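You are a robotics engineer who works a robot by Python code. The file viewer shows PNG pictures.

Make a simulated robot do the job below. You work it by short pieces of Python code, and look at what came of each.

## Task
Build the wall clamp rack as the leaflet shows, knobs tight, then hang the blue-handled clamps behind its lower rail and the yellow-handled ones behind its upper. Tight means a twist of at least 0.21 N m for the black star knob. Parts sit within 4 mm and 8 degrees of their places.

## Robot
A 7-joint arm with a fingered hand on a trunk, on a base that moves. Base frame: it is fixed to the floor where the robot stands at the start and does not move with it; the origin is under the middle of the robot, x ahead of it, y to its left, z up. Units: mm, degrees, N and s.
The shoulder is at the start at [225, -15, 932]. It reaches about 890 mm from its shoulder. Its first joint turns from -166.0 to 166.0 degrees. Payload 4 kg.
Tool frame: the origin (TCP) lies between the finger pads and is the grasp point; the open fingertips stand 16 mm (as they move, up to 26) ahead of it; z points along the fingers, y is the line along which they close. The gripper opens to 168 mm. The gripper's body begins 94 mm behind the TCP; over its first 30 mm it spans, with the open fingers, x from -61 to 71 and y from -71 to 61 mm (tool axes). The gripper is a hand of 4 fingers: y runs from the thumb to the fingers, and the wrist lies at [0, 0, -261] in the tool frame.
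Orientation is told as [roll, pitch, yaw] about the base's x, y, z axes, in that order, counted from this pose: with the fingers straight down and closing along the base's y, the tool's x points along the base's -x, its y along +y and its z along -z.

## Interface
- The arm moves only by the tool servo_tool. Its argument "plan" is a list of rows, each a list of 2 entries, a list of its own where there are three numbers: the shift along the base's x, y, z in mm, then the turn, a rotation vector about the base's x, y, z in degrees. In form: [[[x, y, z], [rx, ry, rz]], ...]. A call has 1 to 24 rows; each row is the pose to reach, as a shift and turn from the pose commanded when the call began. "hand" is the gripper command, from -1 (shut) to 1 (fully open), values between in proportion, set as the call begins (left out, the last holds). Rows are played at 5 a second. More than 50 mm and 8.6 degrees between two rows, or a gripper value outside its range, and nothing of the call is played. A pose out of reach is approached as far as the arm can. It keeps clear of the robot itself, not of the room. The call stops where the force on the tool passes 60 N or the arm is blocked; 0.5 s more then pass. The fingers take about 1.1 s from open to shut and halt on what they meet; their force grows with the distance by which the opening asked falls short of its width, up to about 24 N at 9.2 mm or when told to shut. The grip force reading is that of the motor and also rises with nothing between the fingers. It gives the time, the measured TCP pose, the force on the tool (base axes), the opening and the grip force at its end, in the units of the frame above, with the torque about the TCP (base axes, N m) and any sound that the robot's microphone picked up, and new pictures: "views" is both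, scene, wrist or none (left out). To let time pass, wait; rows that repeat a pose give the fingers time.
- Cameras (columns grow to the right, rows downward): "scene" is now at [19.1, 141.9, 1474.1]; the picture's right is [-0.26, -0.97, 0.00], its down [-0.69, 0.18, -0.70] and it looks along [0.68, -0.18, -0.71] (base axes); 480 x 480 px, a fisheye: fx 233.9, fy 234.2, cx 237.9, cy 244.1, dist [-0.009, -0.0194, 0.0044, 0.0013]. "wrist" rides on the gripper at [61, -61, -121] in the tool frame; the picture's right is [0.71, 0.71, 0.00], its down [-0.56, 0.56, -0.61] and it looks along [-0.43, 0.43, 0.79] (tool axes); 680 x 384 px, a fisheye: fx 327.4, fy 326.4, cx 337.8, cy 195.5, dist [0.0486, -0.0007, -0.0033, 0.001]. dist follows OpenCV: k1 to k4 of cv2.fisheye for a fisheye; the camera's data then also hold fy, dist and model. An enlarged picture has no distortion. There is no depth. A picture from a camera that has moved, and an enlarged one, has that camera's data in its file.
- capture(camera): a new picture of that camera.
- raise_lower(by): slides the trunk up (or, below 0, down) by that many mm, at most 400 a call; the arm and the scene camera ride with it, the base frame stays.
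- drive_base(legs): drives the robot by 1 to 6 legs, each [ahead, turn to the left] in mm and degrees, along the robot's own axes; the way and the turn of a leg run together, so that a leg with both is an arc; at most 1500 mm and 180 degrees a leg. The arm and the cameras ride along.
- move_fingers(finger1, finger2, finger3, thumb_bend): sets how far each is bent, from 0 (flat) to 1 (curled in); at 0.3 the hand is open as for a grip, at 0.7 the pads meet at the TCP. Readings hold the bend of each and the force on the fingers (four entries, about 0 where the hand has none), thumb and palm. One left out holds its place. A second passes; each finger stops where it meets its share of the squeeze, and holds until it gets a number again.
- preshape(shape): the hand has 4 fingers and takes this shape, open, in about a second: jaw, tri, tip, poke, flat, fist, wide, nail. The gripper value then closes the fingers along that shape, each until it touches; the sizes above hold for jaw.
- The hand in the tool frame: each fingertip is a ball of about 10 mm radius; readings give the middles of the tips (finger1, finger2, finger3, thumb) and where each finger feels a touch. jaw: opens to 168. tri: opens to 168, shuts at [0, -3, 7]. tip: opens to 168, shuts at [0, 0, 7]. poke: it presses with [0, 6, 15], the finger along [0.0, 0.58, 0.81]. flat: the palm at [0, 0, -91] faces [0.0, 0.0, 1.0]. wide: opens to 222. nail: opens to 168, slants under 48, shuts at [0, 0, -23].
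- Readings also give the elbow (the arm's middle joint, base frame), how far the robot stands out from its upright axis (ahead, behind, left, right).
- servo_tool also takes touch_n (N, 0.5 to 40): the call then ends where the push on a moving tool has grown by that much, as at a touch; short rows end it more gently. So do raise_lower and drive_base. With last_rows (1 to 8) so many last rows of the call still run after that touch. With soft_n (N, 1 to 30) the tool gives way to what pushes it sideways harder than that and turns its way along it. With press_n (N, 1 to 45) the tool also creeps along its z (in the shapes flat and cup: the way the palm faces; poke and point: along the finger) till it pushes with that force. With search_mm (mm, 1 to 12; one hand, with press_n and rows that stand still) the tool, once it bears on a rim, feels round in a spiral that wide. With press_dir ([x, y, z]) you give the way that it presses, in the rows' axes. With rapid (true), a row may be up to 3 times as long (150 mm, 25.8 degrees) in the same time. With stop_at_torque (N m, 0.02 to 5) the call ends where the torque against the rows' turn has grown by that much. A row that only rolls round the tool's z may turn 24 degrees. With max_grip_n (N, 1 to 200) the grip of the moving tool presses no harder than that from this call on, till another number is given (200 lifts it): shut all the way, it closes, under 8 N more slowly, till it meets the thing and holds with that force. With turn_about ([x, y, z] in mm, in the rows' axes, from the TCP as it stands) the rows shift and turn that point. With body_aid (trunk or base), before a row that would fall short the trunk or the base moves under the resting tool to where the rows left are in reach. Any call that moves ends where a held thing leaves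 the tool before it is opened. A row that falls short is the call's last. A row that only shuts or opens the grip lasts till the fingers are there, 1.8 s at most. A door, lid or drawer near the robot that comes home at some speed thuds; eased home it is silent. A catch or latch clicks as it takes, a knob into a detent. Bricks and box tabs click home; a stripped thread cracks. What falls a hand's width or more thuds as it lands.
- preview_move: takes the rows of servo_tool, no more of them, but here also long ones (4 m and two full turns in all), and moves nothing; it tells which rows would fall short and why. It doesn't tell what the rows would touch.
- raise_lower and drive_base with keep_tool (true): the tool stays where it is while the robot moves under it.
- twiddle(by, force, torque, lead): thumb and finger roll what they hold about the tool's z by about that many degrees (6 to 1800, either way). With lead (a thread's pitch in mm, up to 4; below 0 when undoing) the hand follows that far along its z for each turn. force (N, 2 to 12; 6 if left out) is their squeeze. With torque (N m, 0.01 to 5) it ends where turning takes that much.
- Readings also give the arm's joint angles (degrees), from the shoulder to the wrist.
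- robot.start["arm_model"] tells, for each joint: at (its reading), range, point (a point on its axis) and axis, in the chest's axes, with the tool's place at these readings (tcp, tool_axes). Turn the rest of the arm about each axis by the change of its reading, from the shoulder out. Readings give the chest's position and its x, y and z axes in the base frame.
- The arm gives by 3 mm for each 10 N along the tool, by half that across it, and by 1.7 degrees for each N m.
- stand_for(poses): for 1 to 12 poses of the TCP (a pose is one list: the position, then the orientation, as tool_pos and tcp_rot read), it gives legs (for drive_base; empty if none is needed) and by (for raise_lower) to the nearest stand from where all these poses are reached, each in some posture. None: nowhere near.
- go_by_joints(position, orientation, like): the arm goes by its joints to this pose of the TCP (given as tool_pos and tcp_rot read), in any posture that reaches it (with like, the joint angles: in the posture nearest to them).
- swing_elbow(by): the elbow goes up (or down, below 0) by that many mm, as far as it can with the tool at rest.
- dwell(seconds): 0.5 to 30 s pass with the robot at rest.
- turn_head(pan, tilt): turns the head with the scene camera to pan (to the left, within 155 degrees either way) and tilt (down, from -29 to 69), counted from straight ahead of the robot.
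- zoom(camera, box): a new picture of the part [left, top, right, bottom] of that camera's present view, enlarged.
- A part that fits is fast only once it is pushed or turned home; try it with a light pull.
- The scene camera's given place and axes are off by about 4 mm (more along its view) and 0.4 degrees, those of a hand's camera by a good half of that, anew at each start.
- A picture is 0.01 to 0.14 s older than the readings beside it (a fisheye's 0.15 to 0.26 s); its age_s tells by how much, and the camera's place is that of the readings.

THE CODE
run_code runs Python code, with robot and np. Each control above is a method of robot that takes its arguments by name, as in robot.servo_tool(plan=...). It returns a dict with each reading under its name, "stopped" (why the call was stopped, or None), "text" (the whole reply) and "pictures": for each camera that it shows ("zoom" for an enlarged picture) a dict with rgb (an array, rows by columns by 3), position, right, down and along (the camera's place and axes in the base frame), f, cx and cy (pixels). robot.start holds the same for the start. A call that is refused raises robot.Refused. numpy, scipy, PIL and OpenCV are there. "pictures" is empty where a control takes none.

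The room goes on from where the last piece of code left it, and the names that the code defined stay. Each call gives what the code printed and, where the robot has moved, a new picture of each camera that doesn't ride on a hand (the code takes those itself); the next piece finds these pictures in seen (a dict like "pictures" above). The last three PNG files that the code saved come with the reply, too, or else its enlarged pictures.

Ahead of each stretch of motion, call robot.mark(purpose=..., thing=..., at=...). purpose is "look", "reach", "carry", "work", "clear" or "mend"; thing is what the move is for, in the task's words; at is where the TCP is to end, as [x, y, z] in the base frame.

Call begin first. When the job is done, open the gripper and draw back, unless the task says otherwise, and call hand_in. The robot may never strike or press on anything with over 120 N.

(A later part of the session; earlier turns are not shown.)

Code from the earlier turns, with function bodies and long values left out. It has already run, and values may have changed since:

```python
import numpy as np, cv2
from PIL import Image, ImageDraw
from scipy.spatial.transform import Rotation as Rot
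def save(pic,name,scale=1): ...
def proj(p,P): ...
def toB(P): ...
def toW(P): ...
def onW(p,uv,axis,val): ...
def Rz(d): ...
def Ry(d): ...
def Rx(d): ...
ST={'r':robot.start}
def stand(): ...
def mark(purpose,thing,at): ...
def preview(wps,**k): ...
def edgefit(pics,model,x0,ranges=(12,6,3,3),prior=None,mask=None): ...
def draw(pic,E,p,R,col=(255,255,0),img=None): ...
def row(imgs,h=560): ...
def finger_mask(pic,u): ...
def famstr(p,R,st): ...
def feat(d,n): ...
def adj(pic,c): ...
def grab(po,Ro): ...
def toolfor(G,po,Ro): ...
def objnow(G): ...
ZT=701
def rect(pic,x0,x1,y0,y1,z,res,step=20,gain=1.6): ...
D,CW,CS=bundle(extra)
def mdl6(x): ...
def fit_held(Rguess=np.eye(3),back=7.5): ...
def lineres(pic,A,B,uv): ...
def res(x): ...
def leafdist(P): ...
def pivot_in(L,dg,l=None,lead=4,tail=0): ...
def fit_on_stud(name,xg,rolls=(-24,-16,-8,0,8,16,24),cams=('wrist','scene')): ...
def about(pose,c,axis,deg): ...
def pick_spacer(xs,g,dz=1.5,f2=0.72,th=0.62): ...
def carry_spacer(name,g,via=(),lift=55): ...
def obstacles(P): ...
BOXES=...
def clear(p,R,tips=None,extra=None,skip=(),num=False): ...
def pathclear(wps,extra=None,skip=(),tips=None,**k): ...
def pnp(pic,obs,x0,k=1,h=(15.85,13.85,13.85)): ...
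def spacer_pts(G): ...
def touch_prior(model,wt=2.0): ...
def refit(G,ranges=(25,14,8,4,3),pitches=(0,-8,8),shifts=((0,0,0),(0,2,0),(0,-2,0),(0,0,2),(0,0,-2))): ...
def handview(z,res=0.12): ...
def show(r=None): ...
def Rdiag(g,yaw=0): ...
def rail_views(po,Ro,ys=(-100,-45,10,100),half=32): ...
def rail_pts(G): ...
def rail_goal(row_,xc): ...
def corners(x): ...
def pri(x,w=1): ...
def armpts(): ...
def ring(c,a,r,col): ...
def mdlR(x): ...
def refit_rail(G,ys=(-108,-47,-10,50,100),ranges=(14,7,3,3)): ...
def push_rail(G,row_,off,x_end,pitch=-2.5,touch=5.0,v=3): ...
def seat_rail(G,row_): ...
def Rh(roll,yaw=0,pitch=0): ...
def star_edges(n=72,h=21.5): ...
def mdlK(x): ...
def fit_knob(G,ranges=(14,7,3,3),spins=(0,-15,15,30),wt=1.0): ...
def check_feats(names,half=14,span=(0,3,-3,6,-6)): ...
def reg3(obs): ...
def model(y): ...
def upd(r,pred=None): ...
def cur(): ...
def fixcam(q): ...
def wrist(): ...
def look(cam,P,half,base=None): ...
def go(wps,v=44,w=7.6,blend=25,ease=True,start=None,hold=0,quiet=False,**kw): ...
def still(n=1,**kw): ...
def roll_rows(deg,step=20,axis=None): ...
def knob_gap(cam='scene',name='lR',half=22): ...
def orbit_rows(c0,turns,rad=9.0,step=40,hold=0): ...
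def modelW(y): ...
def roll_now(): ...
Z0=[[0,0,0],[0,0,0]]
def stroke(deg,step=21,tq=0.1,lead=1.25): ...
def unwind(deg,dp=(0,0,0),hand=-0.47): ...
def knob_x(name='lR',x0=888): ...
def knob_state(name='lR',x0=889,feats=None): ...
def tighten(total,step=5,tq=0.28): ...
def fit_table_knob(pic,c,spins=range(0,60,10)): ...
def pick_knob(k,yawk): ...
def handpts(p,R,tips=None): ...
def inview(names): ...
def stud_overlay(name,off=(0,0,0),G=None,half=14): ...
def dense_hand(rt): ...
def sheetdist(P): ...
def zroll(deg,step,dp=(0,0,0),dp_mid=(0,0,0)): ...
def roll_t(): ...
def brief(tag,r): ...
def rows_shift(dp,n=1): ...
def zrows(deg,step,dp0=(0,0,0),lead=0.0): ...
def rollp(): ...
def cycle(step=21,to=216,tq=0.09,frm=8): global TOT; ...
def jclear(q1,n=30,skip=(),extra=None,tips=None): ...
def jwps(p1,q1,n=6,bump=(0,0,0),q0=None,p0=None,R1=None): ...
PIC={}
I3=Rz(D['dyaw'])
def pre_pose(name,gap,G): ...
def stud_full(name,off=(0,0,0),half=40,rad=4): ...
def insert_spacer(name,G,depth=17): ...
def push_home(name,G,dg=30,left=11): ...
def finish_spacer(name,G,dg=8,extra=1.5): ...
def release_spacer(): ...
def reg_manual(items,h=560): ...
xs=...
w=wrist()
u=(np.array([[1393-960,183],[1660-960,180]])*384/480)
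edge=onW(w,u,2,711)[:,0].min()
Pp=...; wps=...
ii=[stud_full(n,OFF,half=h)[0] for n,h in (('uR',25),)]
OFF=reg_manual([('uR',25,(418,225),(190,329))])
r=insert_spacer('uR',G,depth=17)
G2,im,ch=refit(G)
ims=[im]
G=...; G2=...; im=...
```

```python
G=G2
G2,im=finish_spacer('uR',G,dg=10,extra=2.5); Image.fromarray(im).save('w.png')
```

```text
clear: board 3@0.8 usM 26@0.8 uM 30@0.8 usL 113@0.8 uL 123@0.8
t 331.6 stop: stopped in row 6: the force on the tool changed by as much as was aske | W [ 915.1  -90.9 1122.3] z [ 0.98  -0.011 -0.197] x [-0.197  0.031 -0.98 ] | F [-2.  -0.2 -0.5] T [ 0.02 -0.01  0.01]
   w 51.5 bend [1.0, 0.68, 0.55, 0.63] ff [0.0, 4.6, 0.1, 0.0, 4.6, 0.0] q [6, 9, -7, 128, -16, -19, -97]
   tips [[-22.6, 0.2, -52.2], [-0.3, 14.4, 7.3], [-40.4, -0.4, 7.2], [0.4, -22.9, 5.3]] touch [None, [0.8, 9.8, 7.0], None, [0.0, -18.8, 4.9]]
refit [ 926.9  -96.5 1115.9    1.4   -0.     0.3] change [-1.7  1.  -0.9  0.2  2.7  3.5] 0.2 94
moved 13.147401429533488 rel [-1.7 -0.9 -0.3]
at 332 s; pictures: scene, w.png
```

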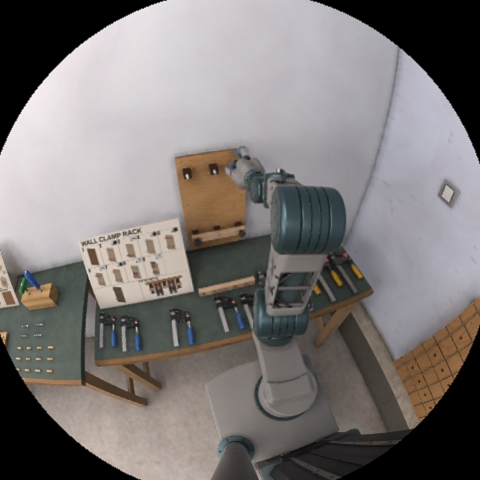

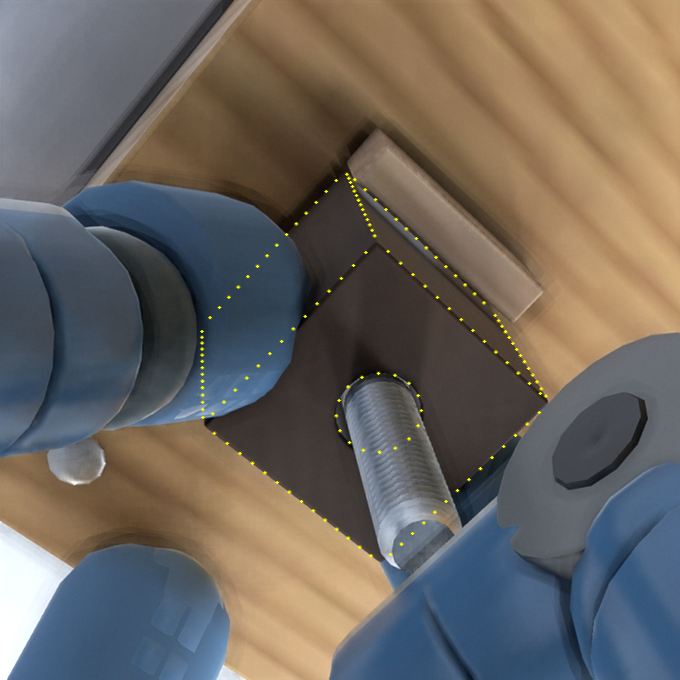

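```python
release_spacer()
BOXES['usR']=((909,-111,1101),(945,-81,1131))
p,R=cur()
RA=np.array([706.5,16.8,0.38])
def rail_grip(RA,g=18,up=5.3,ZTt=None):
    Rg=Rdiag(g,RA[2]); c=np.array([RA[0],RA[1],(ZTt or ZT)+14+up])+Rz(RA[2])@[0,-47.5,0]; return c-Rg@[0,0,7],Rg
Tg,Rg=rail_grip(RA); A=Tg-75*Rg[:,2]
wps=[(p+[-70,0,0],R),(A+[45,-20,160],Rot.from_rotvec(0.5*Rot.from_matrix(Rg@R.T).as_rotvec()).as_matrix()@R),(A,Rg)]
tips=[[33.5,0,7],[0,33.5,7],[-33.5,0,7],[0,-33.5,7]]
b=pathclear(wps,skip=('usR',),tips=tips); pv=preview(wps)
print(famstr(A,Rg,stand()))
if 'every row' in pv['text']:
    r=go(wps[:1],v=30,quiet=True,hold=0); 
    mark('reach','rail',Tg)
    x,im0=fit_on_stud('uR',927,rolls=(0,),cams=('wrist',))
    r=go(wps[1:],hold=2,hand=-0.44)
    Image.fromarray(row([im0,np.clip(wrist()['rgb']*1.3,0,255).astype('u1')],560)).save('w.png')
```

```text
open [-0.1 -0.2 -0.8] [0.1, 0.1, 0.1, 0.1, 0.0, 0.0]
clear: uR 14@0.1 board 15@0.0 usM 20@0.0 uM 22@0.0 railA 55@1.0
13 rows; every row is in reach
fingertips at the last pose, as now bent (base frame): [[681.0, 47.0, 852.0], [700.0, 90.0, 799.0], [713.0, 39.0, 800.0], [660.0, 32.0, 782.0]]
  -5    9   25   23    9    0   -5   -2    7   21   29   12   -2
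uR (array([ 925.3,  -97.7, 1113.7,    0.1,    0.6,    0.5]), 0.5005216361080593, 108)
t 337.5 stop: - | W [681.  -31.4 798.1] z [ 0.312  0.    -0.95 ] x [-0.676  0.703 -0.222] | F [ 0.5  0.3 -0.1] T [-0.02  0.   -0.03]
   w 47.5 bend [0.59, 0.59, 0.59, 0.59] ff [0.1, 0.1, 0.1, 0.1, 0.0, 0.0] q [-47, 77, 16, 133, -10, 16, -73]
   tips [[33.5, -0.6, 6.9], [0.3, 33.3, 7.4], [-33.1, 0.3, 6.7], [0.4, -33.4, 6.9]] touch None
    {'mean force': [-0.14, 0.04, -0.29]}
   err [-0.4 -0.5 -0.2] deg [-0.1 -0.2 -0. ]
at 338 s; pictures: scene, w.png
```

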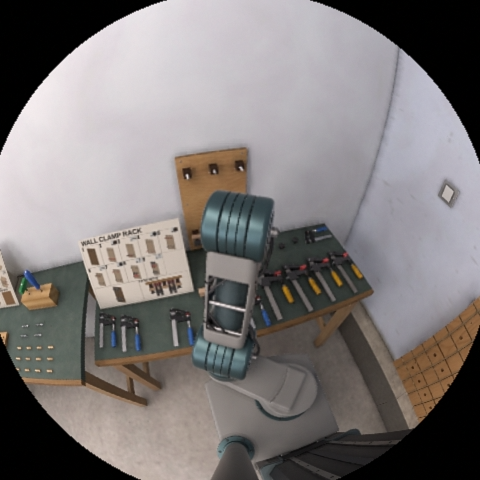

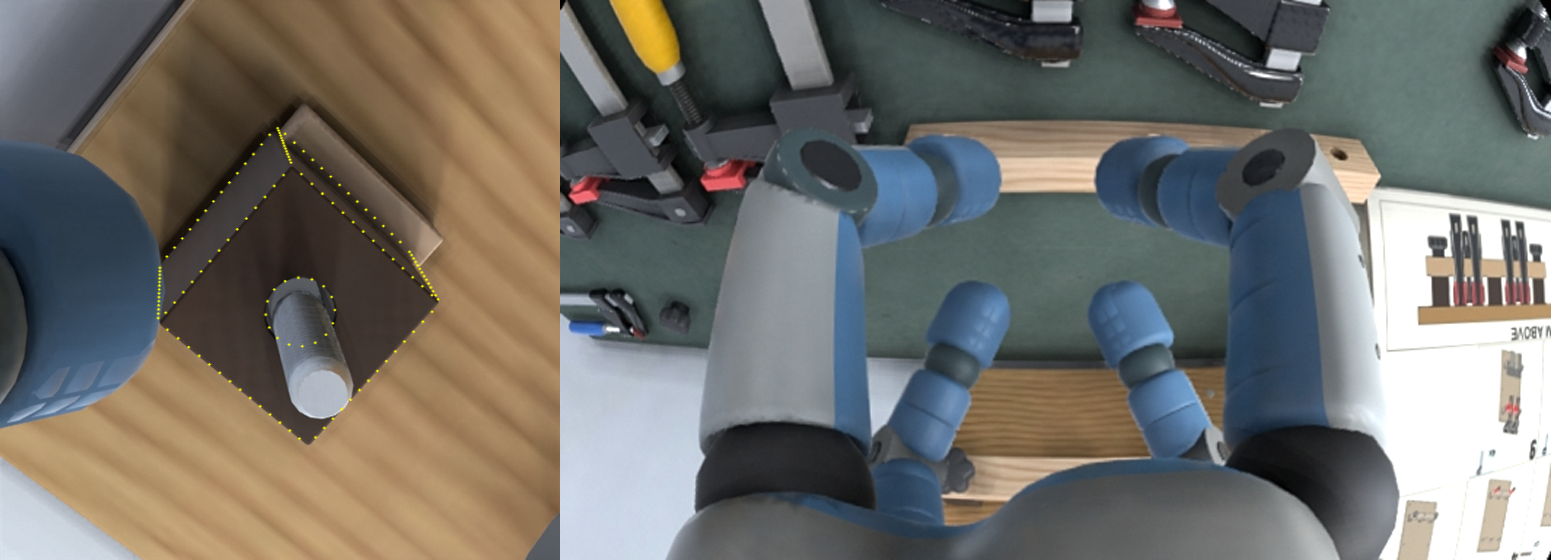

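```python
PIC['B45_w']=wrist()
po=np.array([RA[0],RA[1],ZT+14]); Ro=Rz(RA[2])
pics=rail_views(po,Ro,ys=(-105,-45,20,100),half=30)
f=lambda y:mdlR([y[0],y[1],y[3],0,0,y[2]]); best=None
for dy in (0,2,-2):
    y,e,n=edgefit(pics,f,[RA[0],RA[1]+dy,RA[2],ZT+14],ranges=(20,10,4,3),mask=finger_mask,prior=lambda y:[(y[3]-ZT-14)*2])
    print(y,e,n)
    if best is None or n>best[2]: best=(y,e,n)
y=best[0]; Image.fromarray(row([draw(q,*f(y)) for q in pics],420)).save('w.png')
```

```text
[707.5  17.2   0.6 715.5] 0.4820467641025369 106
[707.6  17.2   0.6 715.5] 0.5290869479341683 107
[706.7  16.1   0.7 716.5] 0.9759447289829413 89
at 338 s; pictures: w.png
```

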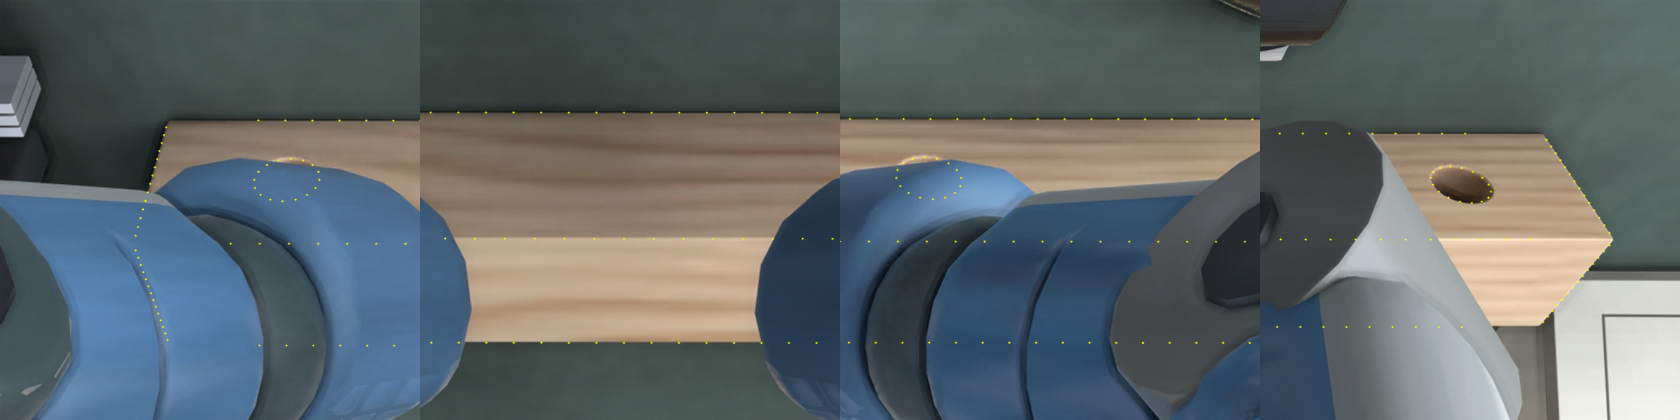

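```python
RA=y[:3].copy(); Tg,Rg=rail_grip(RA,ZTt=y[3]-14)
BOXES['railA']=((RA[0]-10,-98,701),(RA[0]+10,132,729.5))
wps=[(Tg+[-3,0,34],Rg),(Tg,Rg)]
pathclear(wps,blend=6)
mark('reach','rail',Tg)
r=go(wps,v=24,blend=6,hold=1)
r=still(3,hand=-1); show(); del BOXES['railA']
po=np.array([RA[0],RA[1],y[3]]); 
G=grab(po+[0,0,1.5],Rz(RA[2])@Ry(-11))
G,im=refit_rail(G); Image.fromarray(im).save('w.png')
```

```text
clear: railA 1@0.9 table 2@0.9 leaf 124@0.9 knR 124@0.6 lR 133@0.5
t 339.0 stop: - | W [706.  -31.1 727.3] z [ 0.307  0.006 -0.952] x [-0.678  0.703 -0.215] | F [ 0.3 -0.6 -0.2] T [-0.04 -0.04 -0.02]
   w 47.5 bend [0.59, 0.59, 0.59, 0.59] ff [0.0, 0.1, 0.0, 0.0, 0.1, 0.1] q [-45, 72, 32, 128, -9, 5, -72]
   tips [[33.5, -0.6, 6.9], [0.3, 33.3, 7.4], [-33.1, 0.3, 6.7], [0.4, -33.4, 6.9]] touch None
   err [ 0.1 -0.8 -0.2] deg [ 0.2  0.1 -0.2]
t 340.4 stop: - | W [706.1 -31.3 727.2] z [ 0.308  0.003 -0.951] x [-0.679  0.701 -0.218] | F [1.2 0.5 0.7] T [ 0.02 -0.03 -0.01]
   w 35.6 bend [0.64, 0.64, 0.64, 0.62] ff [20.3, 20.3, 20.6, 0.1, 20.7, 0.0] q [-45, 72, 32, 128, -9, 5, -72]
   tips [[23.0, 0.1, 4.4], [0.7, 22.6, 4.2], [-23.0, -0.3, 5.4], [0.7, -22.7, 5.0]] touch [[19.5, 4.4, 6.0], [4.4, 18.5, 3.8], [-19.5, -3.4, 4.2], [-4.4, -18.8, 4.4]]
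    {'mean force': [-0.02, 0.0, 0.03]}
rail [707.97, 17.04, 716.83, -0.14, -11.12, 0.54] change [0.42, -0.17, -0.15, -0.2, -0.12, -0.09] 0.35 133
touch [[-10.2, -31.4, 3.3], [10.1, -32.2, 8.0], [11.5, -64.5, 7.6], [-9.9, -64.7, 4.9]]
at 340 s; pictures: scene, w.png
```

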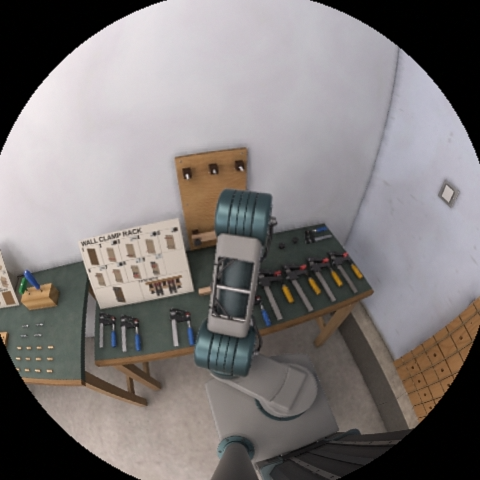

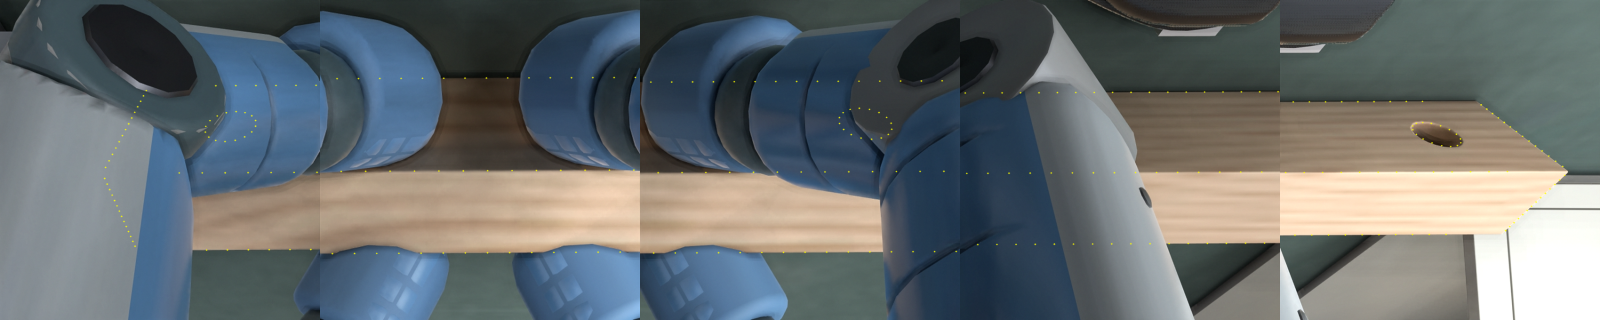

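```python
def rail_goal2(xc,pitch=-2.5):
    a,b=feat(D,'uL')+OFF,feat(D,'uR')+OFF; c=(a+b)/2
    return c+I3@[xc-c[0],0,0],I3@Ry(pitch)
st=stand(); print(st)
for xc in (845,891):
    P_=toolfor(G,*rail_goal2(xc)); print(P_[0],P_[1][:,2])
    for cz in (st[3],1100): print(cz,famstr(*P_,(*st[:3],cz)))
    print(clear(*P_,skip=('uL','uM','uR')))
p,R=cur(); Pp=toolfor(G,*rail_goal2(845))
wps=[(p+[0,0,60],R),(Pp[0]+[-50,0,-30],Pp[1]),Pp]
b=pathclear(wps,extra=rail_pts(G)); pv=preview(wps)
```

```text
(np.float64(174.38044048660313), np.float64(-12.1832662163425), -1.0, np.float64(1026.8))
[ 844.5  -49.4 1126.6] [ 0.2  0.  -1. ]
1026.8    -    -    -    -    -    4   12    9    -    -    -    -    -
1100    -    -    -    -   18    -   31   30   23    -    -    -    -
usR 31 usM 31 board 54
[ 890.5  -49.2 1126.6] [ 0.2  0.  -1. ]
1026.8    -    -    -    -    -    -    -    -    -    -    -    -    -
1100    -    -    -    -    -   18   23   21    -    -    -    -    -
usR -0 usM 1 board 8
clear: table 11@0.0 uR 20@1.0 uL 23@1.0 uM 28@1.0 leaf 29@0.0
12 rows; every row is in reach
fingertips at the last pose, as now bent (base frame): [[825.0, 83.0, 1119.0], [858.0, 87.0, 1124.0], [862.0, 54.0, 1124.0], [830.0, 50.0, 1119.0]]
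at 340 s; pictures: scene
```

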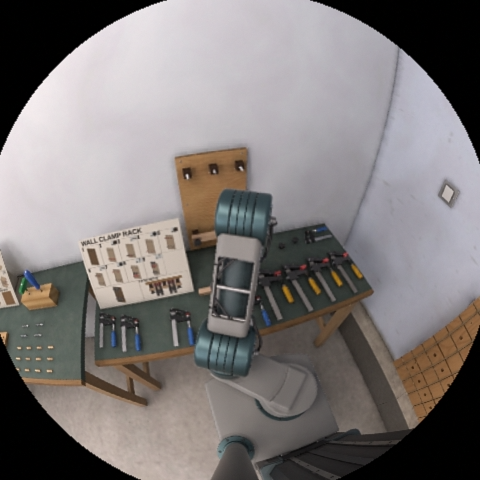

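```python
mark('carry','rail',toolfor(G,*rail_goal2(902))[0])
print(ST['r']['trunk travel left (down, up)'])
r=upd(robot.raise_lower(by=73)); show()
Pp=toolfor(G,*rail_goal2(846))
wps=[(Pp[0]+[-45,0,-40],Pp[1]),Pp]
b=pathclear(wps,extra=rail_pts(G)); pv=preview(wps+[toolfor(G,*rail_goal2(893))])
if 'every row' in pv['text']:
    r=go(wps,v=42,hold=2)
    G,im=refit_rail(G); print(stand())
    w=wrist(); inview(['uL','uM','uR','scML','scMR','scTL','scTR'])
    Image.fromarray(im).save('w.png'); save(w,'w2.png',2)
```

```text
[-511.0, 79.0]
t 341.9 stop: - | W [706.1 -31.5 800.6] z [ 0.308  0.003 -0.951] x [-0.679  0.701 -0.218] | F [-0.1  1.  -0.6] T [-0.02  0.   -0.01]
   w 35.4 bend [0.64, 0.64, 0.64, 0.62] ff [20.4, 20.7, 20.4, 0.0, 20.8, 0.0] q [-46, 74, 32, 127, -9, 5, -72]
   tips [[23.0, 0.1, 4.4], [0.7, 22.6, 4.2], [-23.0, -0.3, 5.4], [0.7, -22.7, 5.0]] touch [[18.2, 4.0, 5.9], [3.9, 18.1, 4.0], [-18.6, -4.8, 4.0], [-4.0, -18.9, 4.5]]
clear: uR 19@1.0 uL 22@1.0 uM 28@1.0 usR 30@1.0 usM 30@1.0
11 rows; every row is in reach
fingertips at the last pose, as now bent (base frame): [[873.0, 90.0, 1119.0], [905.0, 94.0, 1124.0], [910.0, 61.0, 1124.0], [878.0, 57.0, 1119.0]]
t 344.8 stop: - | W [ 845.5  -48.5 1127.1] z [ 0.166  0.009 -0.986] x [-0.7    0.705 -0.111] | F [-0.9 -0.5 -0.1] T [-0.07 -0.   -0.03]
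   w 35.4 bend [0.64, 0.64, 0.64, 0.62] ff [25.2, 24.7, 23.8, 0.0, 23.4, 0.0] q [-12, 26, 24, 62, -32, 85, -28]
   tips [[22.6, 0.8, 4.9], [0.0, 21.8, 4.5], [-22.9, -0.2, 4.0], [-0.3, -22.0, 3.6]] touch [[17.6, 5.0, 5.6], [3.0, 17.6, 4.1], [-17.9, -4.0, 4.7], [-3.8, -18.1, 5.3]]
    {'mean force': [0.36, 0.34, -0.61]}
   err [0.1 0.9 0.4] deg [ 0.3 -0.2  0. ]
rail [846.68, -0.53, 1115.49, -0.6, -5.01, 0.14] change [0.61, -0.45, -1.34, -0.89, -2.31, -0.11] 0.44 138
touch [[-8.7, -32.0, 5.1], [10.3, -33.4, 8.1], [9.9, -63.5, 6.9], [-9.9, -63.5, 4.8]]
(np.float64(172.92784472914875), np.float64(-13.193199662380179), -1.0, np.float64(1101.1))
uL [560. 210.]; uM [417. 226.]; uR [252. 214.]; scML [484. 145.]; scMR [274. 143.]; scTL [554. 307.]; scTR [241. 322.];
at 345 s; pictures: scene, w.png, w2.png
```

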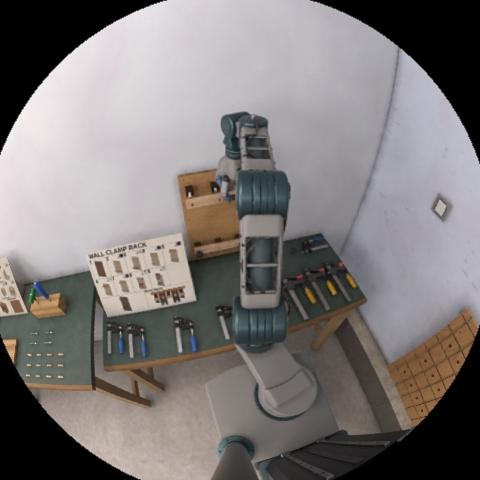

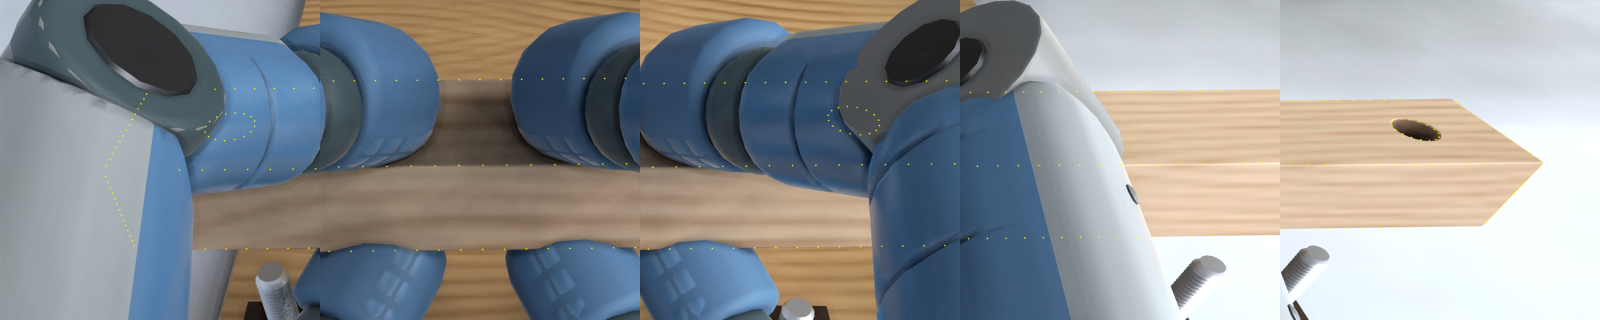

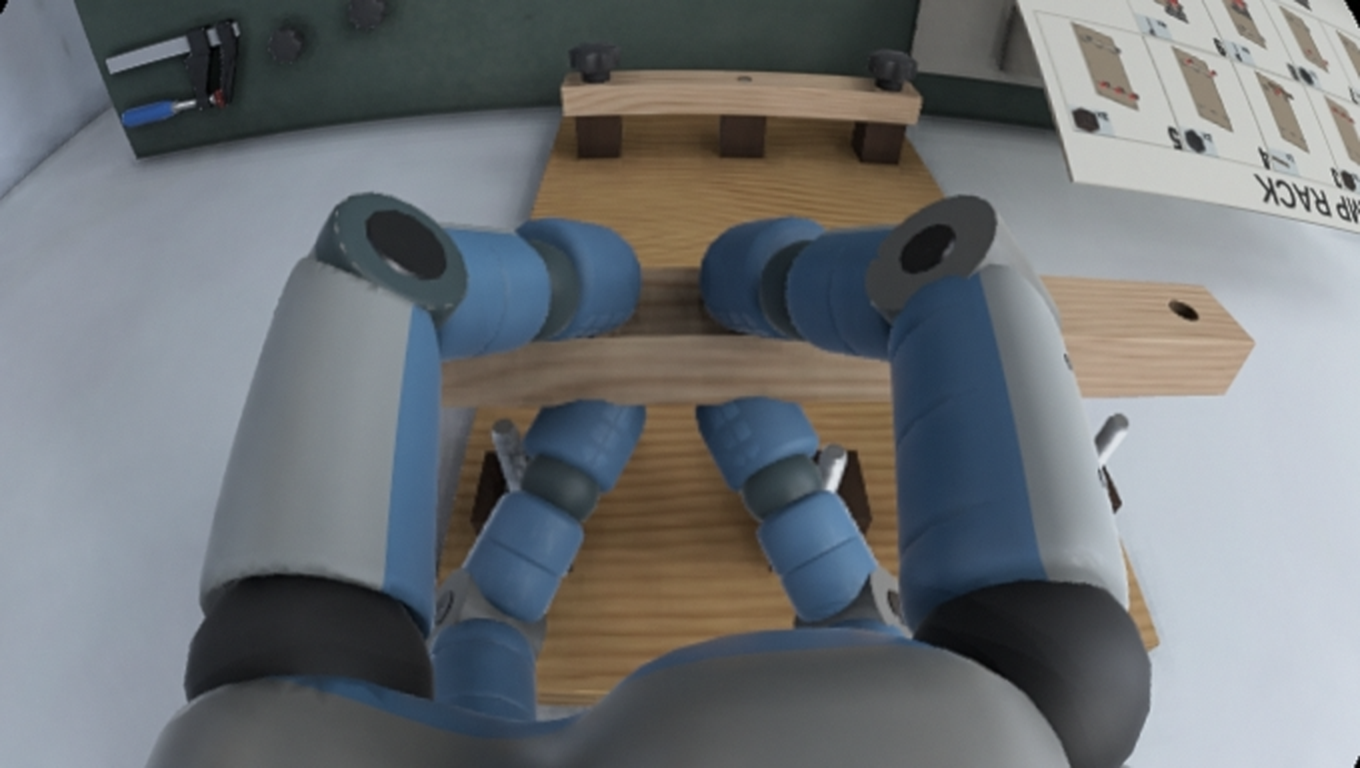

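```python
o,ims=check_feats(['uL','uM','uR'],span=(0,1.5,-1.5))
OFF2=reg3(ST['fobs'])
ii=[stud_overlay(n,OFF2) for n in ['uL','uM','uR']]
Image.fromarray(np.vstack([row(ims,400),row(ii,400)])).save('w.png')
```

```text
uL off [0.6 0.2] r 2.97 0.02 24
uM off [ 0.4 -0.2] r 2.99 0.16 23
uR off [-0.  -0.5] r 2.97 0.19 25
offset [-0.6  0.2  0.3] res 0.4
at 345 s; pictures: w.png
```

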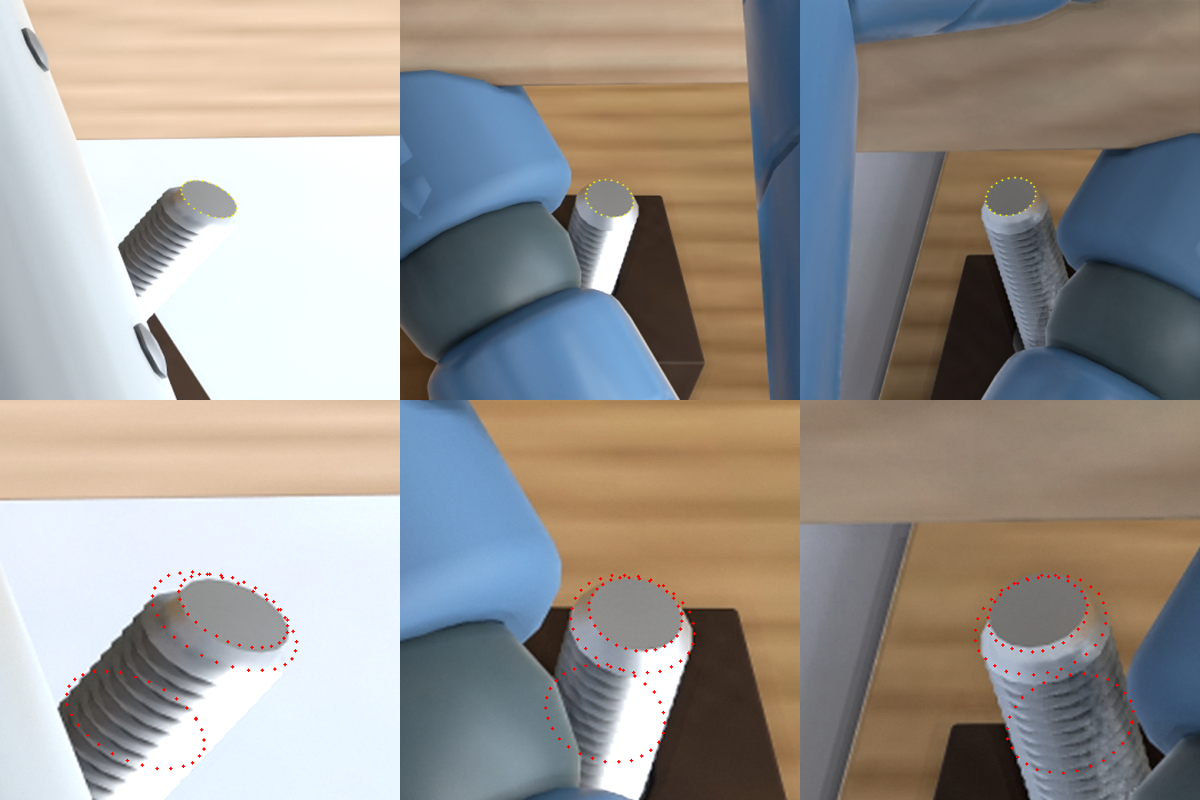

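```python
OFF=OFF2
def rg(xc,pitch=-2.5):
    c,R=rail_goal2(xc,pitch); return toolfor(G,c,R@Rx(0.15))
a1,a2=rg(868),rg(891)
pathclear([a1,a2],skip=('uL','uM','uR'))
r=go([a1],v=11,w=2,ease=False,quiet=True); po,Ro=objnow(G); print(po-rail_goal2(868)[0],Rot.from_matrix(Ro).as_rotvec(degrees=True))
r=go([a2],v=3.5,ease=False,touch_n=5); po,Ro=objnow(G); print(po,Rot.from_matrix(Ro).as_rotvec(degrees=True))
G2,im=refit_rail(G); Image.fromarray(im).save('w.png')
```

```text
clear: usR -0@0.8 usM 2@0.8 board 6@0.8 usL 83@0.4 leaf 220@0.0
[-0.2 -0.5  1.2] [ 0.3 -2.3  0.7]
t 348.3 stop: stopped in row 6: the force on the tool changed by as much as was aske | W [ 878.3  -47.7 1126. ] z [ 0.113  0.023 -0.993] x [-0.724  0.687 -0.066] | F [-3.2 -0.1 -1.3] T [-0.06  0.07  0.42]
   w 35.1 bend [0.64, 0.65, 0.64, 0.62] ff [32.9, 22.9, 27.6, 0.1, 20.6, 0.0] q [21, -26, 38, 38, 7, 97, -50]
   tips [[22.6, 0.8, 4.9], [0.0, 21.8, 4.5], [-22.9, -0.3, 5.1], [0.3, -22.3, 3.9]] touch [[19.1, 3.6, 6.1], [4.1, 18.0, 4.0], [-19.3, -4.4, 3.6], [-4.3, -18.4, 4.7]]
   err [-12.1   1.2  -1.5] deg [-0.1  0.5  1.4]
[ 877.5    0.4 1114.9] [ 0.1 -2.   1.7]
rail [877.01, 0.26, 1116.2, 0.18, -2.26, 2.53] change [-0.54, -0.16, 1.27, 0.1, -0.29, 0.85] 0.42 132
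touch [[-10.7, -31.6, 3.3], [9.9, -32.4, 6.9], [10.1, -64.8, 6.8], [-10.3, -63.7, 4.2]]
at 348 s; pictures: scene, w.png
```

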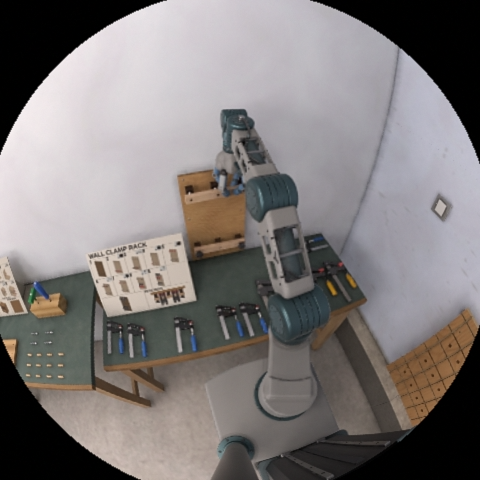

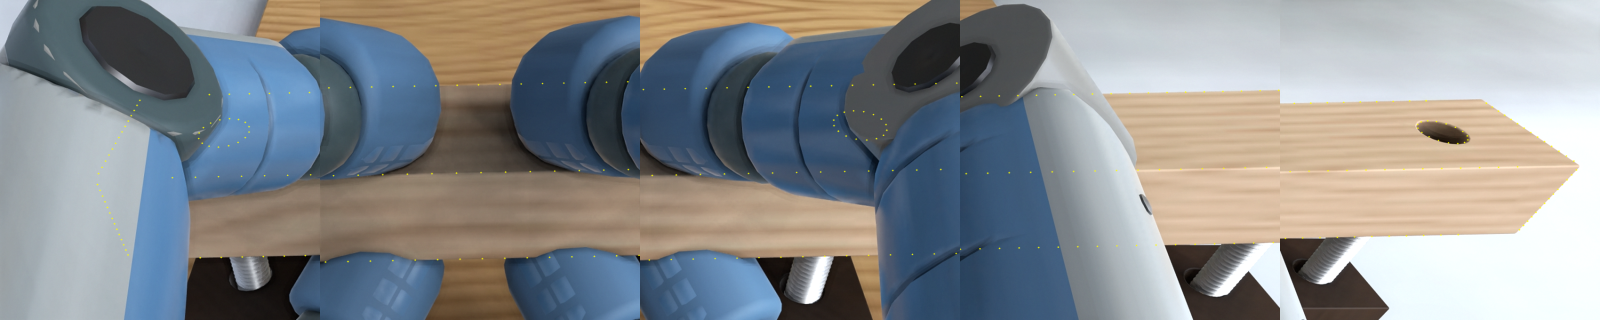

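```python
def stud_side(name,off,half=16,xs_=(891,900,909)):
    t=feat(D,name)+off; z=adj(look('wrist',np.r_[900,t[1:]],half),CW); im=np.clip(z['rgb']*1.2,0,255).astype('u1')
    for x_ in xs_:
        for a in np.linspace(0,6.28,30):
            u=proj(z,toB([x_,t[1]+4*np.cos(a),t[2]+4*np.sin(a)])); cv2.circle(im,(int(u[0]),int(u[1])),2,(255,0,0),-1)
    return im,z
ii=[stud_side(n,OFF)[0] for n in ['uR','uM','uL']]
Image.fromarray(row(ii,600)).save('w.png')
z=adj(look('scene',feat(D,'uL'),45),CS); save(z,'s.png',1.5 if False else 1)
```

```text
at 348 s; pictures: w.png, s.png
```

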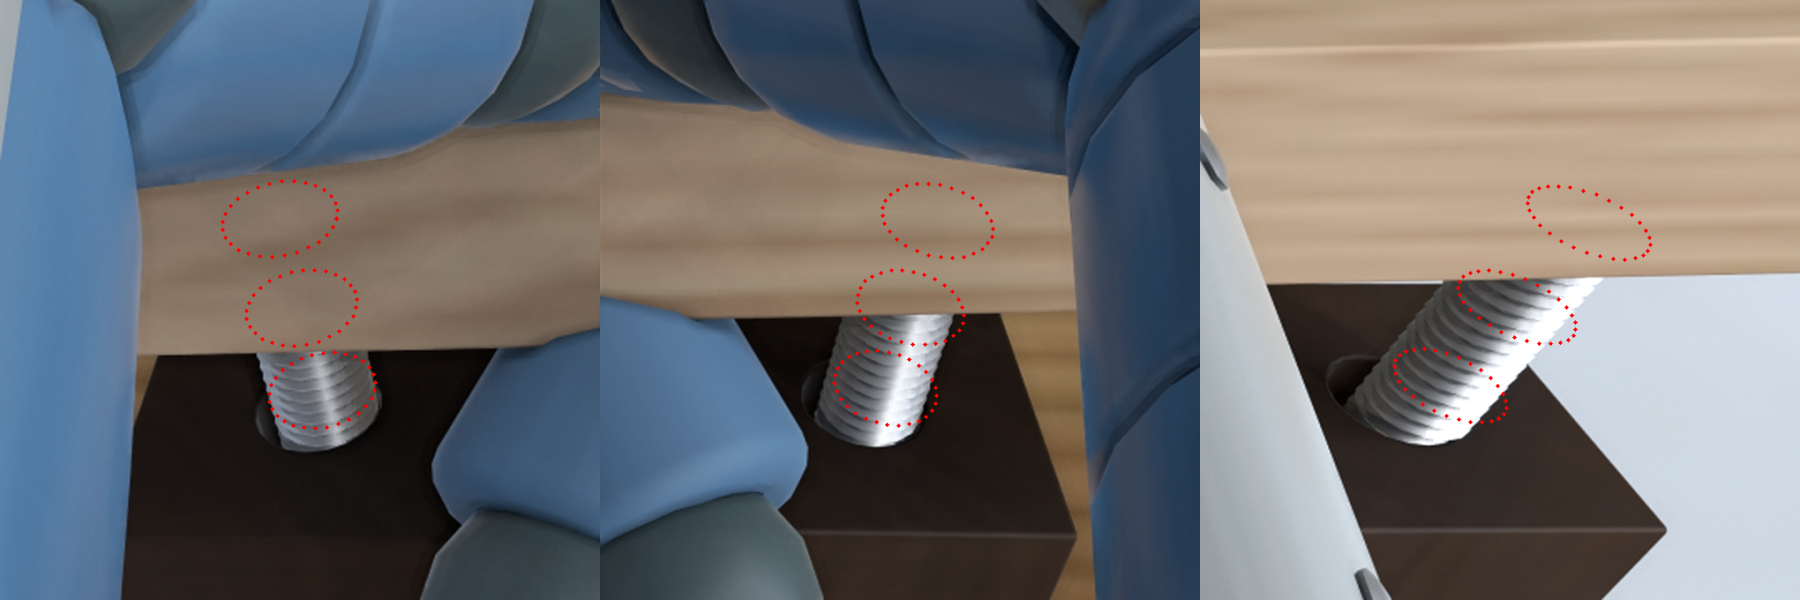

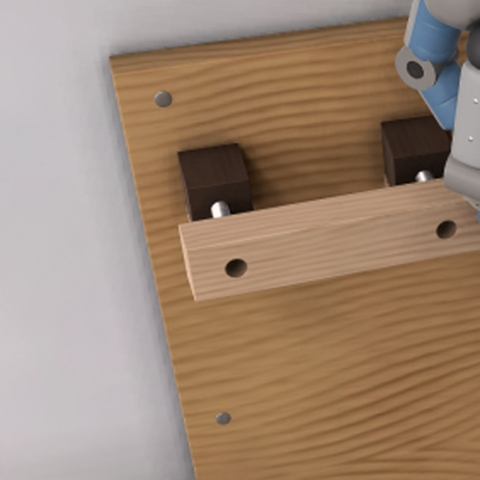

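```python
z=adj(look('scene',feat(D,'uL')+[5,0,0],30),CS); print(z['rgb'].shape, toW(z['position']))
im=cv2.resize(np.clip(z['rgb']*1.3,0,255).astype('u1'),None,fx=2,fy=2,interpolation=cv2.INTER_CUBIC)
t=feat(D,'uL')+OFF
def circ(im,z,c,rr,col,k=2,R=np.eye(3)):
    for a in np.linspace(0,6.28,30):
        u=proj(z,toB(c+R@[0,rr*np.cos(a),rr*np.sin(a)]))*k+(k-1)/2; cv2.circle(im,(int(u[0]),int(u[1])),1,col,-1)
for x_ in (911,900): circ(im,z,np.r_[x_,t[1:]],4,(255,0,0))
po,Ro=objnow(G2); circ(im,z,po+Ro@[-10,95,0],4.8,(0,255,0),R=Ro)
for c in [(-10,115,14),(10,115,14),(-10,115,-14)]:
    u=proj(z,toB(po+Ro@c))*2+.5; cv2.circle(im,(int(u[0]),int(u[1])),3,(0,255,0),-1)
for c in [(0,14,14),(0,-14,14),(32,14,14),(32,-14,14)]:
    u=proj(z,toB(np.r_[911,t[1:]]+c))*2+.5; cv2.circle(im,(int(u[0]),int(u[1])),3,(255,0,0),-1)
Image.fromarray(im).save('s.png')
```

```text
(480, 480, 3) [ 188.1  125.9 1569.9]
at 348 s; pictures: s.png
```

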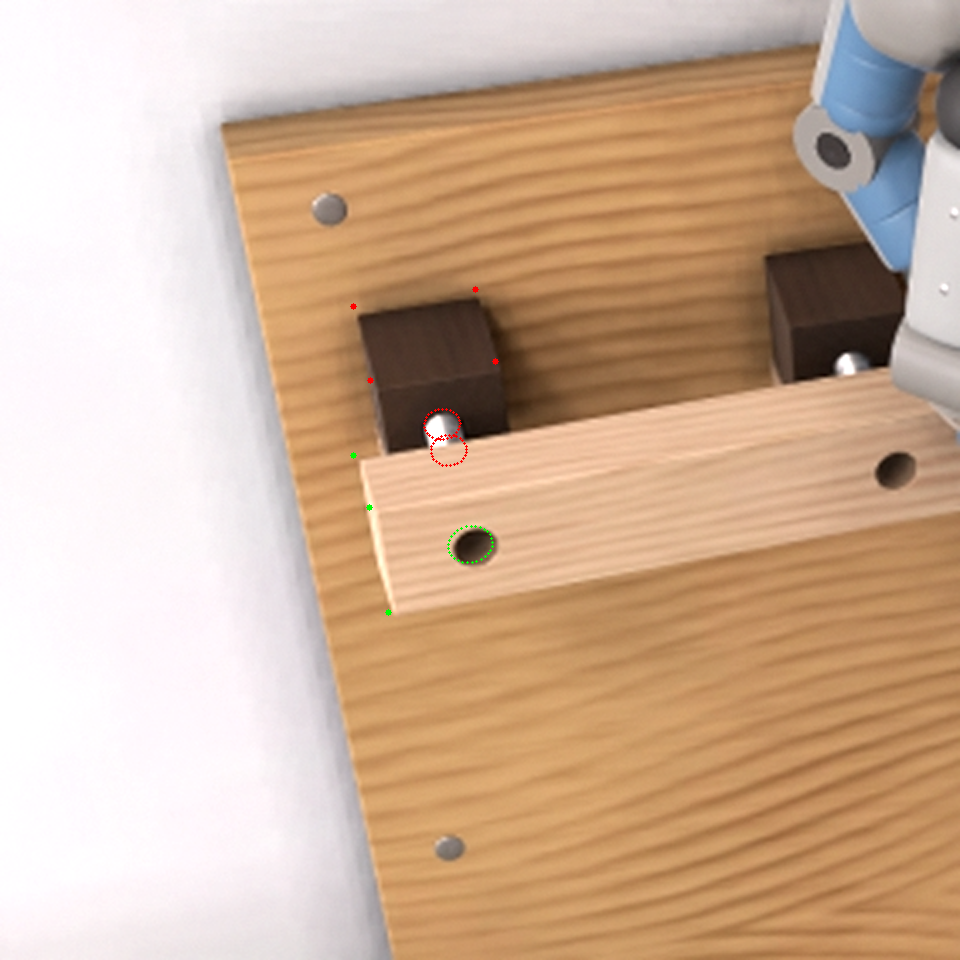

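```python
po,Ro=objnow(G2)
c0=po+[0,-0.9,-0.65]
def rg2(xc,yaw): return toolfor(G2,np.r_[xc,c0[1:]],Rz(yaw)@Ry(-2.3)@Rx(0.18-0.39))
r=go([rg2(872.5,1.2)],v=3,w=1,ease=False,quiet=True); show(); 
r=go([rg2(878,0.0),rg2(891,0.0)],v=3,w=1,blend=0,ease=False,touch_n=6,start=ST['cmd']); po,Ro=objnow(G2); print(po,Rot.from_matrix(Ro).as_rotvec(degrees=True))
G3,im=refit_rail(G2); Image.fromarray(im).save('w.png')
```

```text
t 349.2 stop: - | W [ 872.2  -48.5 1125.8] z [ 0.12   0.011 -0.993] x [-0.686  0.723 -0.075] | F [-0.4  0.2 -0.3] T [-0.04 -0.02 -0.01]
   w 35.0 bend [0.64, 0.64, 0.64, 0.62] ff [28.1, 27.2, 24.1, 0.1, 23.4, 0.0] q [21, -26, 35, 44, 3, 94, -43]
   tips [[22.1, -0.5, 4.9], [0.0, 21.8, 4.5], [-22.9, -0.3, 5.1], [-0.1, -22.3, 4.9]] touch [[18.6, 4.8, 5.1], [4.5, 17.9, 4.5], [-19.2, -4.0, 4.3], [-4.0, -17.3, 5.3]]
t 350.9 stop: - | W [ 890.2  -48.  1125.8] z [ 0.12   0.009 -0.993] x [-0.675  0.734 -0.075] | F [ 0.8  2.  -0.1] T [-0.02 -0.04  0.05]
   w 34.7 bend [0.64, 0.64, 0.64, 0.62] ff [27.6, 26.5, 25.0, 0.0, 23.9, 0.0] q [16, -18, 41, 34, 2, 98, -43]
   tips [[22.1, -0.5, 4.9], [0.0, 21.8, 4.5], [-22.9, -0.3, 5.1], [-0.1, -22.3, 4.9]] touch [[17.7, 4.0, 4.7], [4.0, 18.1, 4.1], [-19.0, -4.2, 4.1], [-3.8, -17.6, 5.2]]
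   err [0.  0.6 0.1] deg [-0.  -0.3 -1.4]
[ 892.2   -0.1 1115.7] [-0.3 -2.6 -1.4]
rail [892.6, 0.1, 1115.58, 0.08, -3.13, -1.9] change [0.36, 0.21, -0.11, 0.34, -0.52, -0.53] 0.49 134
touch [[-9.5, -32.6, 5.2], [10.0, -32.5, 7.1], [10.4, -64.5, 6.8], [-9.7, -63.1, 4.4]]
at 351 s; pictures: scene, w.png
```

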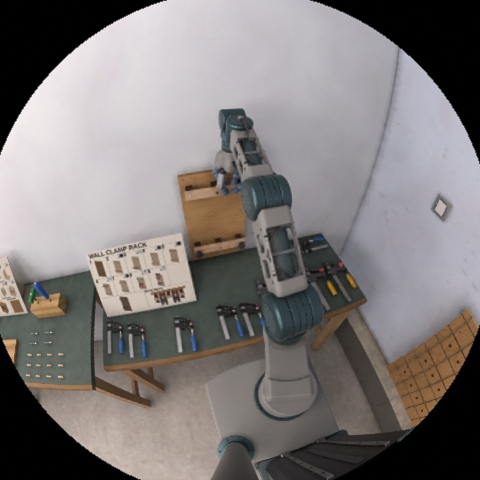

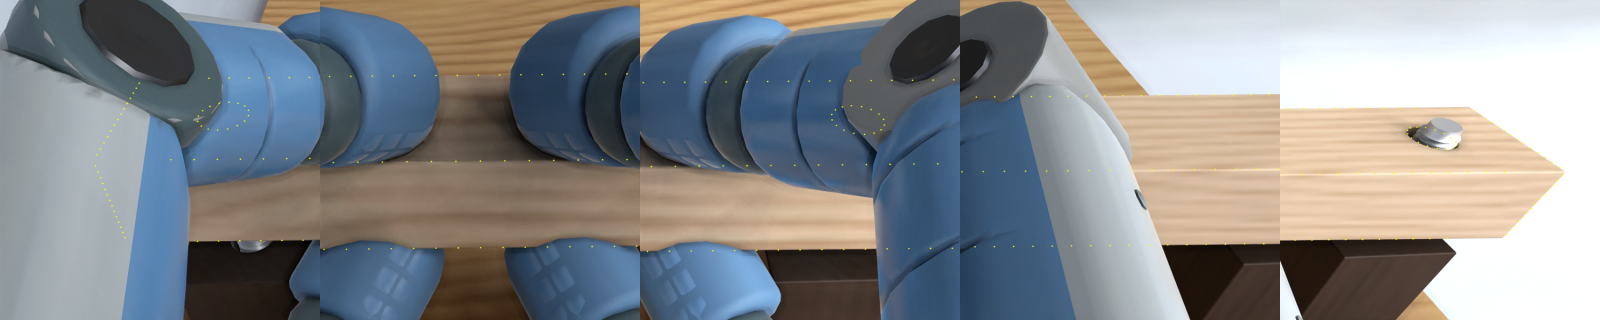

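```python
G=G3; po,Ro=objnow(G); c=rail_goal2(902)[0]
yb=c[1]-47.5; zc=c[2]
Rn=Rdiag(23,D['dyaw']); x0=po[0]-1.5
q1=(np.array([x0+1,yb,zc+8])-Rn@[0,0,7],Rn); q2=(q1[0]+[902+9-x0,0,0],Rn)
tips=[[31.4,0,7],[0,31.4,7],[-31.4,0,7],[0,-31.4,7]]
pathclear([q1,(q1[0]+[905-x0,0,0],Rn)],tips=tips); preview([q1,q2])
mark('work','rail',q1[0]+[905-x0,0,0])
r=upd(robot.servo_tool(plan=[Z0],hand=-0.49)); print(r['stopped'],r['finger forces'])
r=go([q1],w=5)
r=go([q2],start=q1,v=3,ease=False,touch_n=7.0)
def fit_rail_on(xg,yawg=0.24,ys=(-108,-47,-10,50,100)):
    po=rail_goal2(xg)[0]; pics=rail_views(po,I3,ys,half=30); x0=np.r_[po,0,0,yawg]
    x,e,n=edgefit(pics,mdlR,x0,ranges=(20,10,5,3),mask=finger_mask,prior=lambda x:(x-x0)*[.02,.5,1,3,1,.1]); print('rail',x.round(2).tolist(),e,n)
    return x,row([draw(q,*mdlR(x)) for q in pics],320)
x,im=fit_rail_on(902); Image.fromarray(im).save('w.png')
```

```text
clear: usR -5@0.0 usM -4@0.0 board 3@0.9 uR 7@0.9 uM 12@0.9
4 rows; every row is in reach
fingertips at the last pose, as now bent (base frame): [[893.0, 90.0, 1121.0], [921.0, 94.0, 1133.0], [926.0, 62.0, 1133.0], [897.0, 59.0, 1121.0]]
None [0.4, 0.4, 0.3, 0.0, 0.4, 0.0]
t 353.5 stop: - | W [ 889.4  -48.5 1131.2] z [ 0.391 -0.001 -0.92 ] x [-0.65   0.707 -0.277] | F [ 0.8  0.5 -0.6] T [0.06 0.04 0.01]
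   w 42.1 bend [0.62, 0.62, 0.62, 0.6] ff [0.7, 1.2, 0.9, 0.0, 1.5, 0.1] q [12, -13, 15, 77, 0, 65, -45]
   tips [[26.6, 0.3, 4.8], [-0.1, 26.8, 6.2], [-27.0, 0.6, 5.1], [0.4, -27.3, 4.8]] touch [[21.3, 6.6, 8.0], [6.0, 20.9, 5.7], [-21.3, -6.3, 4.4], [-6.2, -22.0, 8.2]]
   err [-0.  -0.3  0.2] deg [-0.  -0.  -0.3]
t 355.4 stop: stopped in row 7: the force on the tool changed by as much as was aske | W [ 901.6  -48.2 1131. ] z [ 0.39  -0.002 -0.921] x [-0.652  0.706 -0.277] | F [-3.6  0.3  1.4] T [0.03 0.03 0.01]
   w 43.7 bend [0.62, 0.63, 0.62, 0.6] ff [2.7, 1.6, 0.2, 0.0, 1.7, 0.0] q [11, -12, 18, 73, 0, 66, -45]
   tips [[26.6, 0.3, 4.8], [0.4, 25.2, 4.1], [-27.0, 0.6, 5.1], [-1.4, -25.8, 3.6]] touch [[22.7, 4.7, 7.0], [5.3, 19.4, 7.9], None, [-4.8, -21.0, 6.7]]
   err [-7.6  0.   0. ] deg [-0.1  0.  -0.2]
rail [903.85, 0.6, 1114.84, 0.08, -0.51, 0.12] 0.34155055027046355 144
at 355 s; pictures: scene, w.png
```

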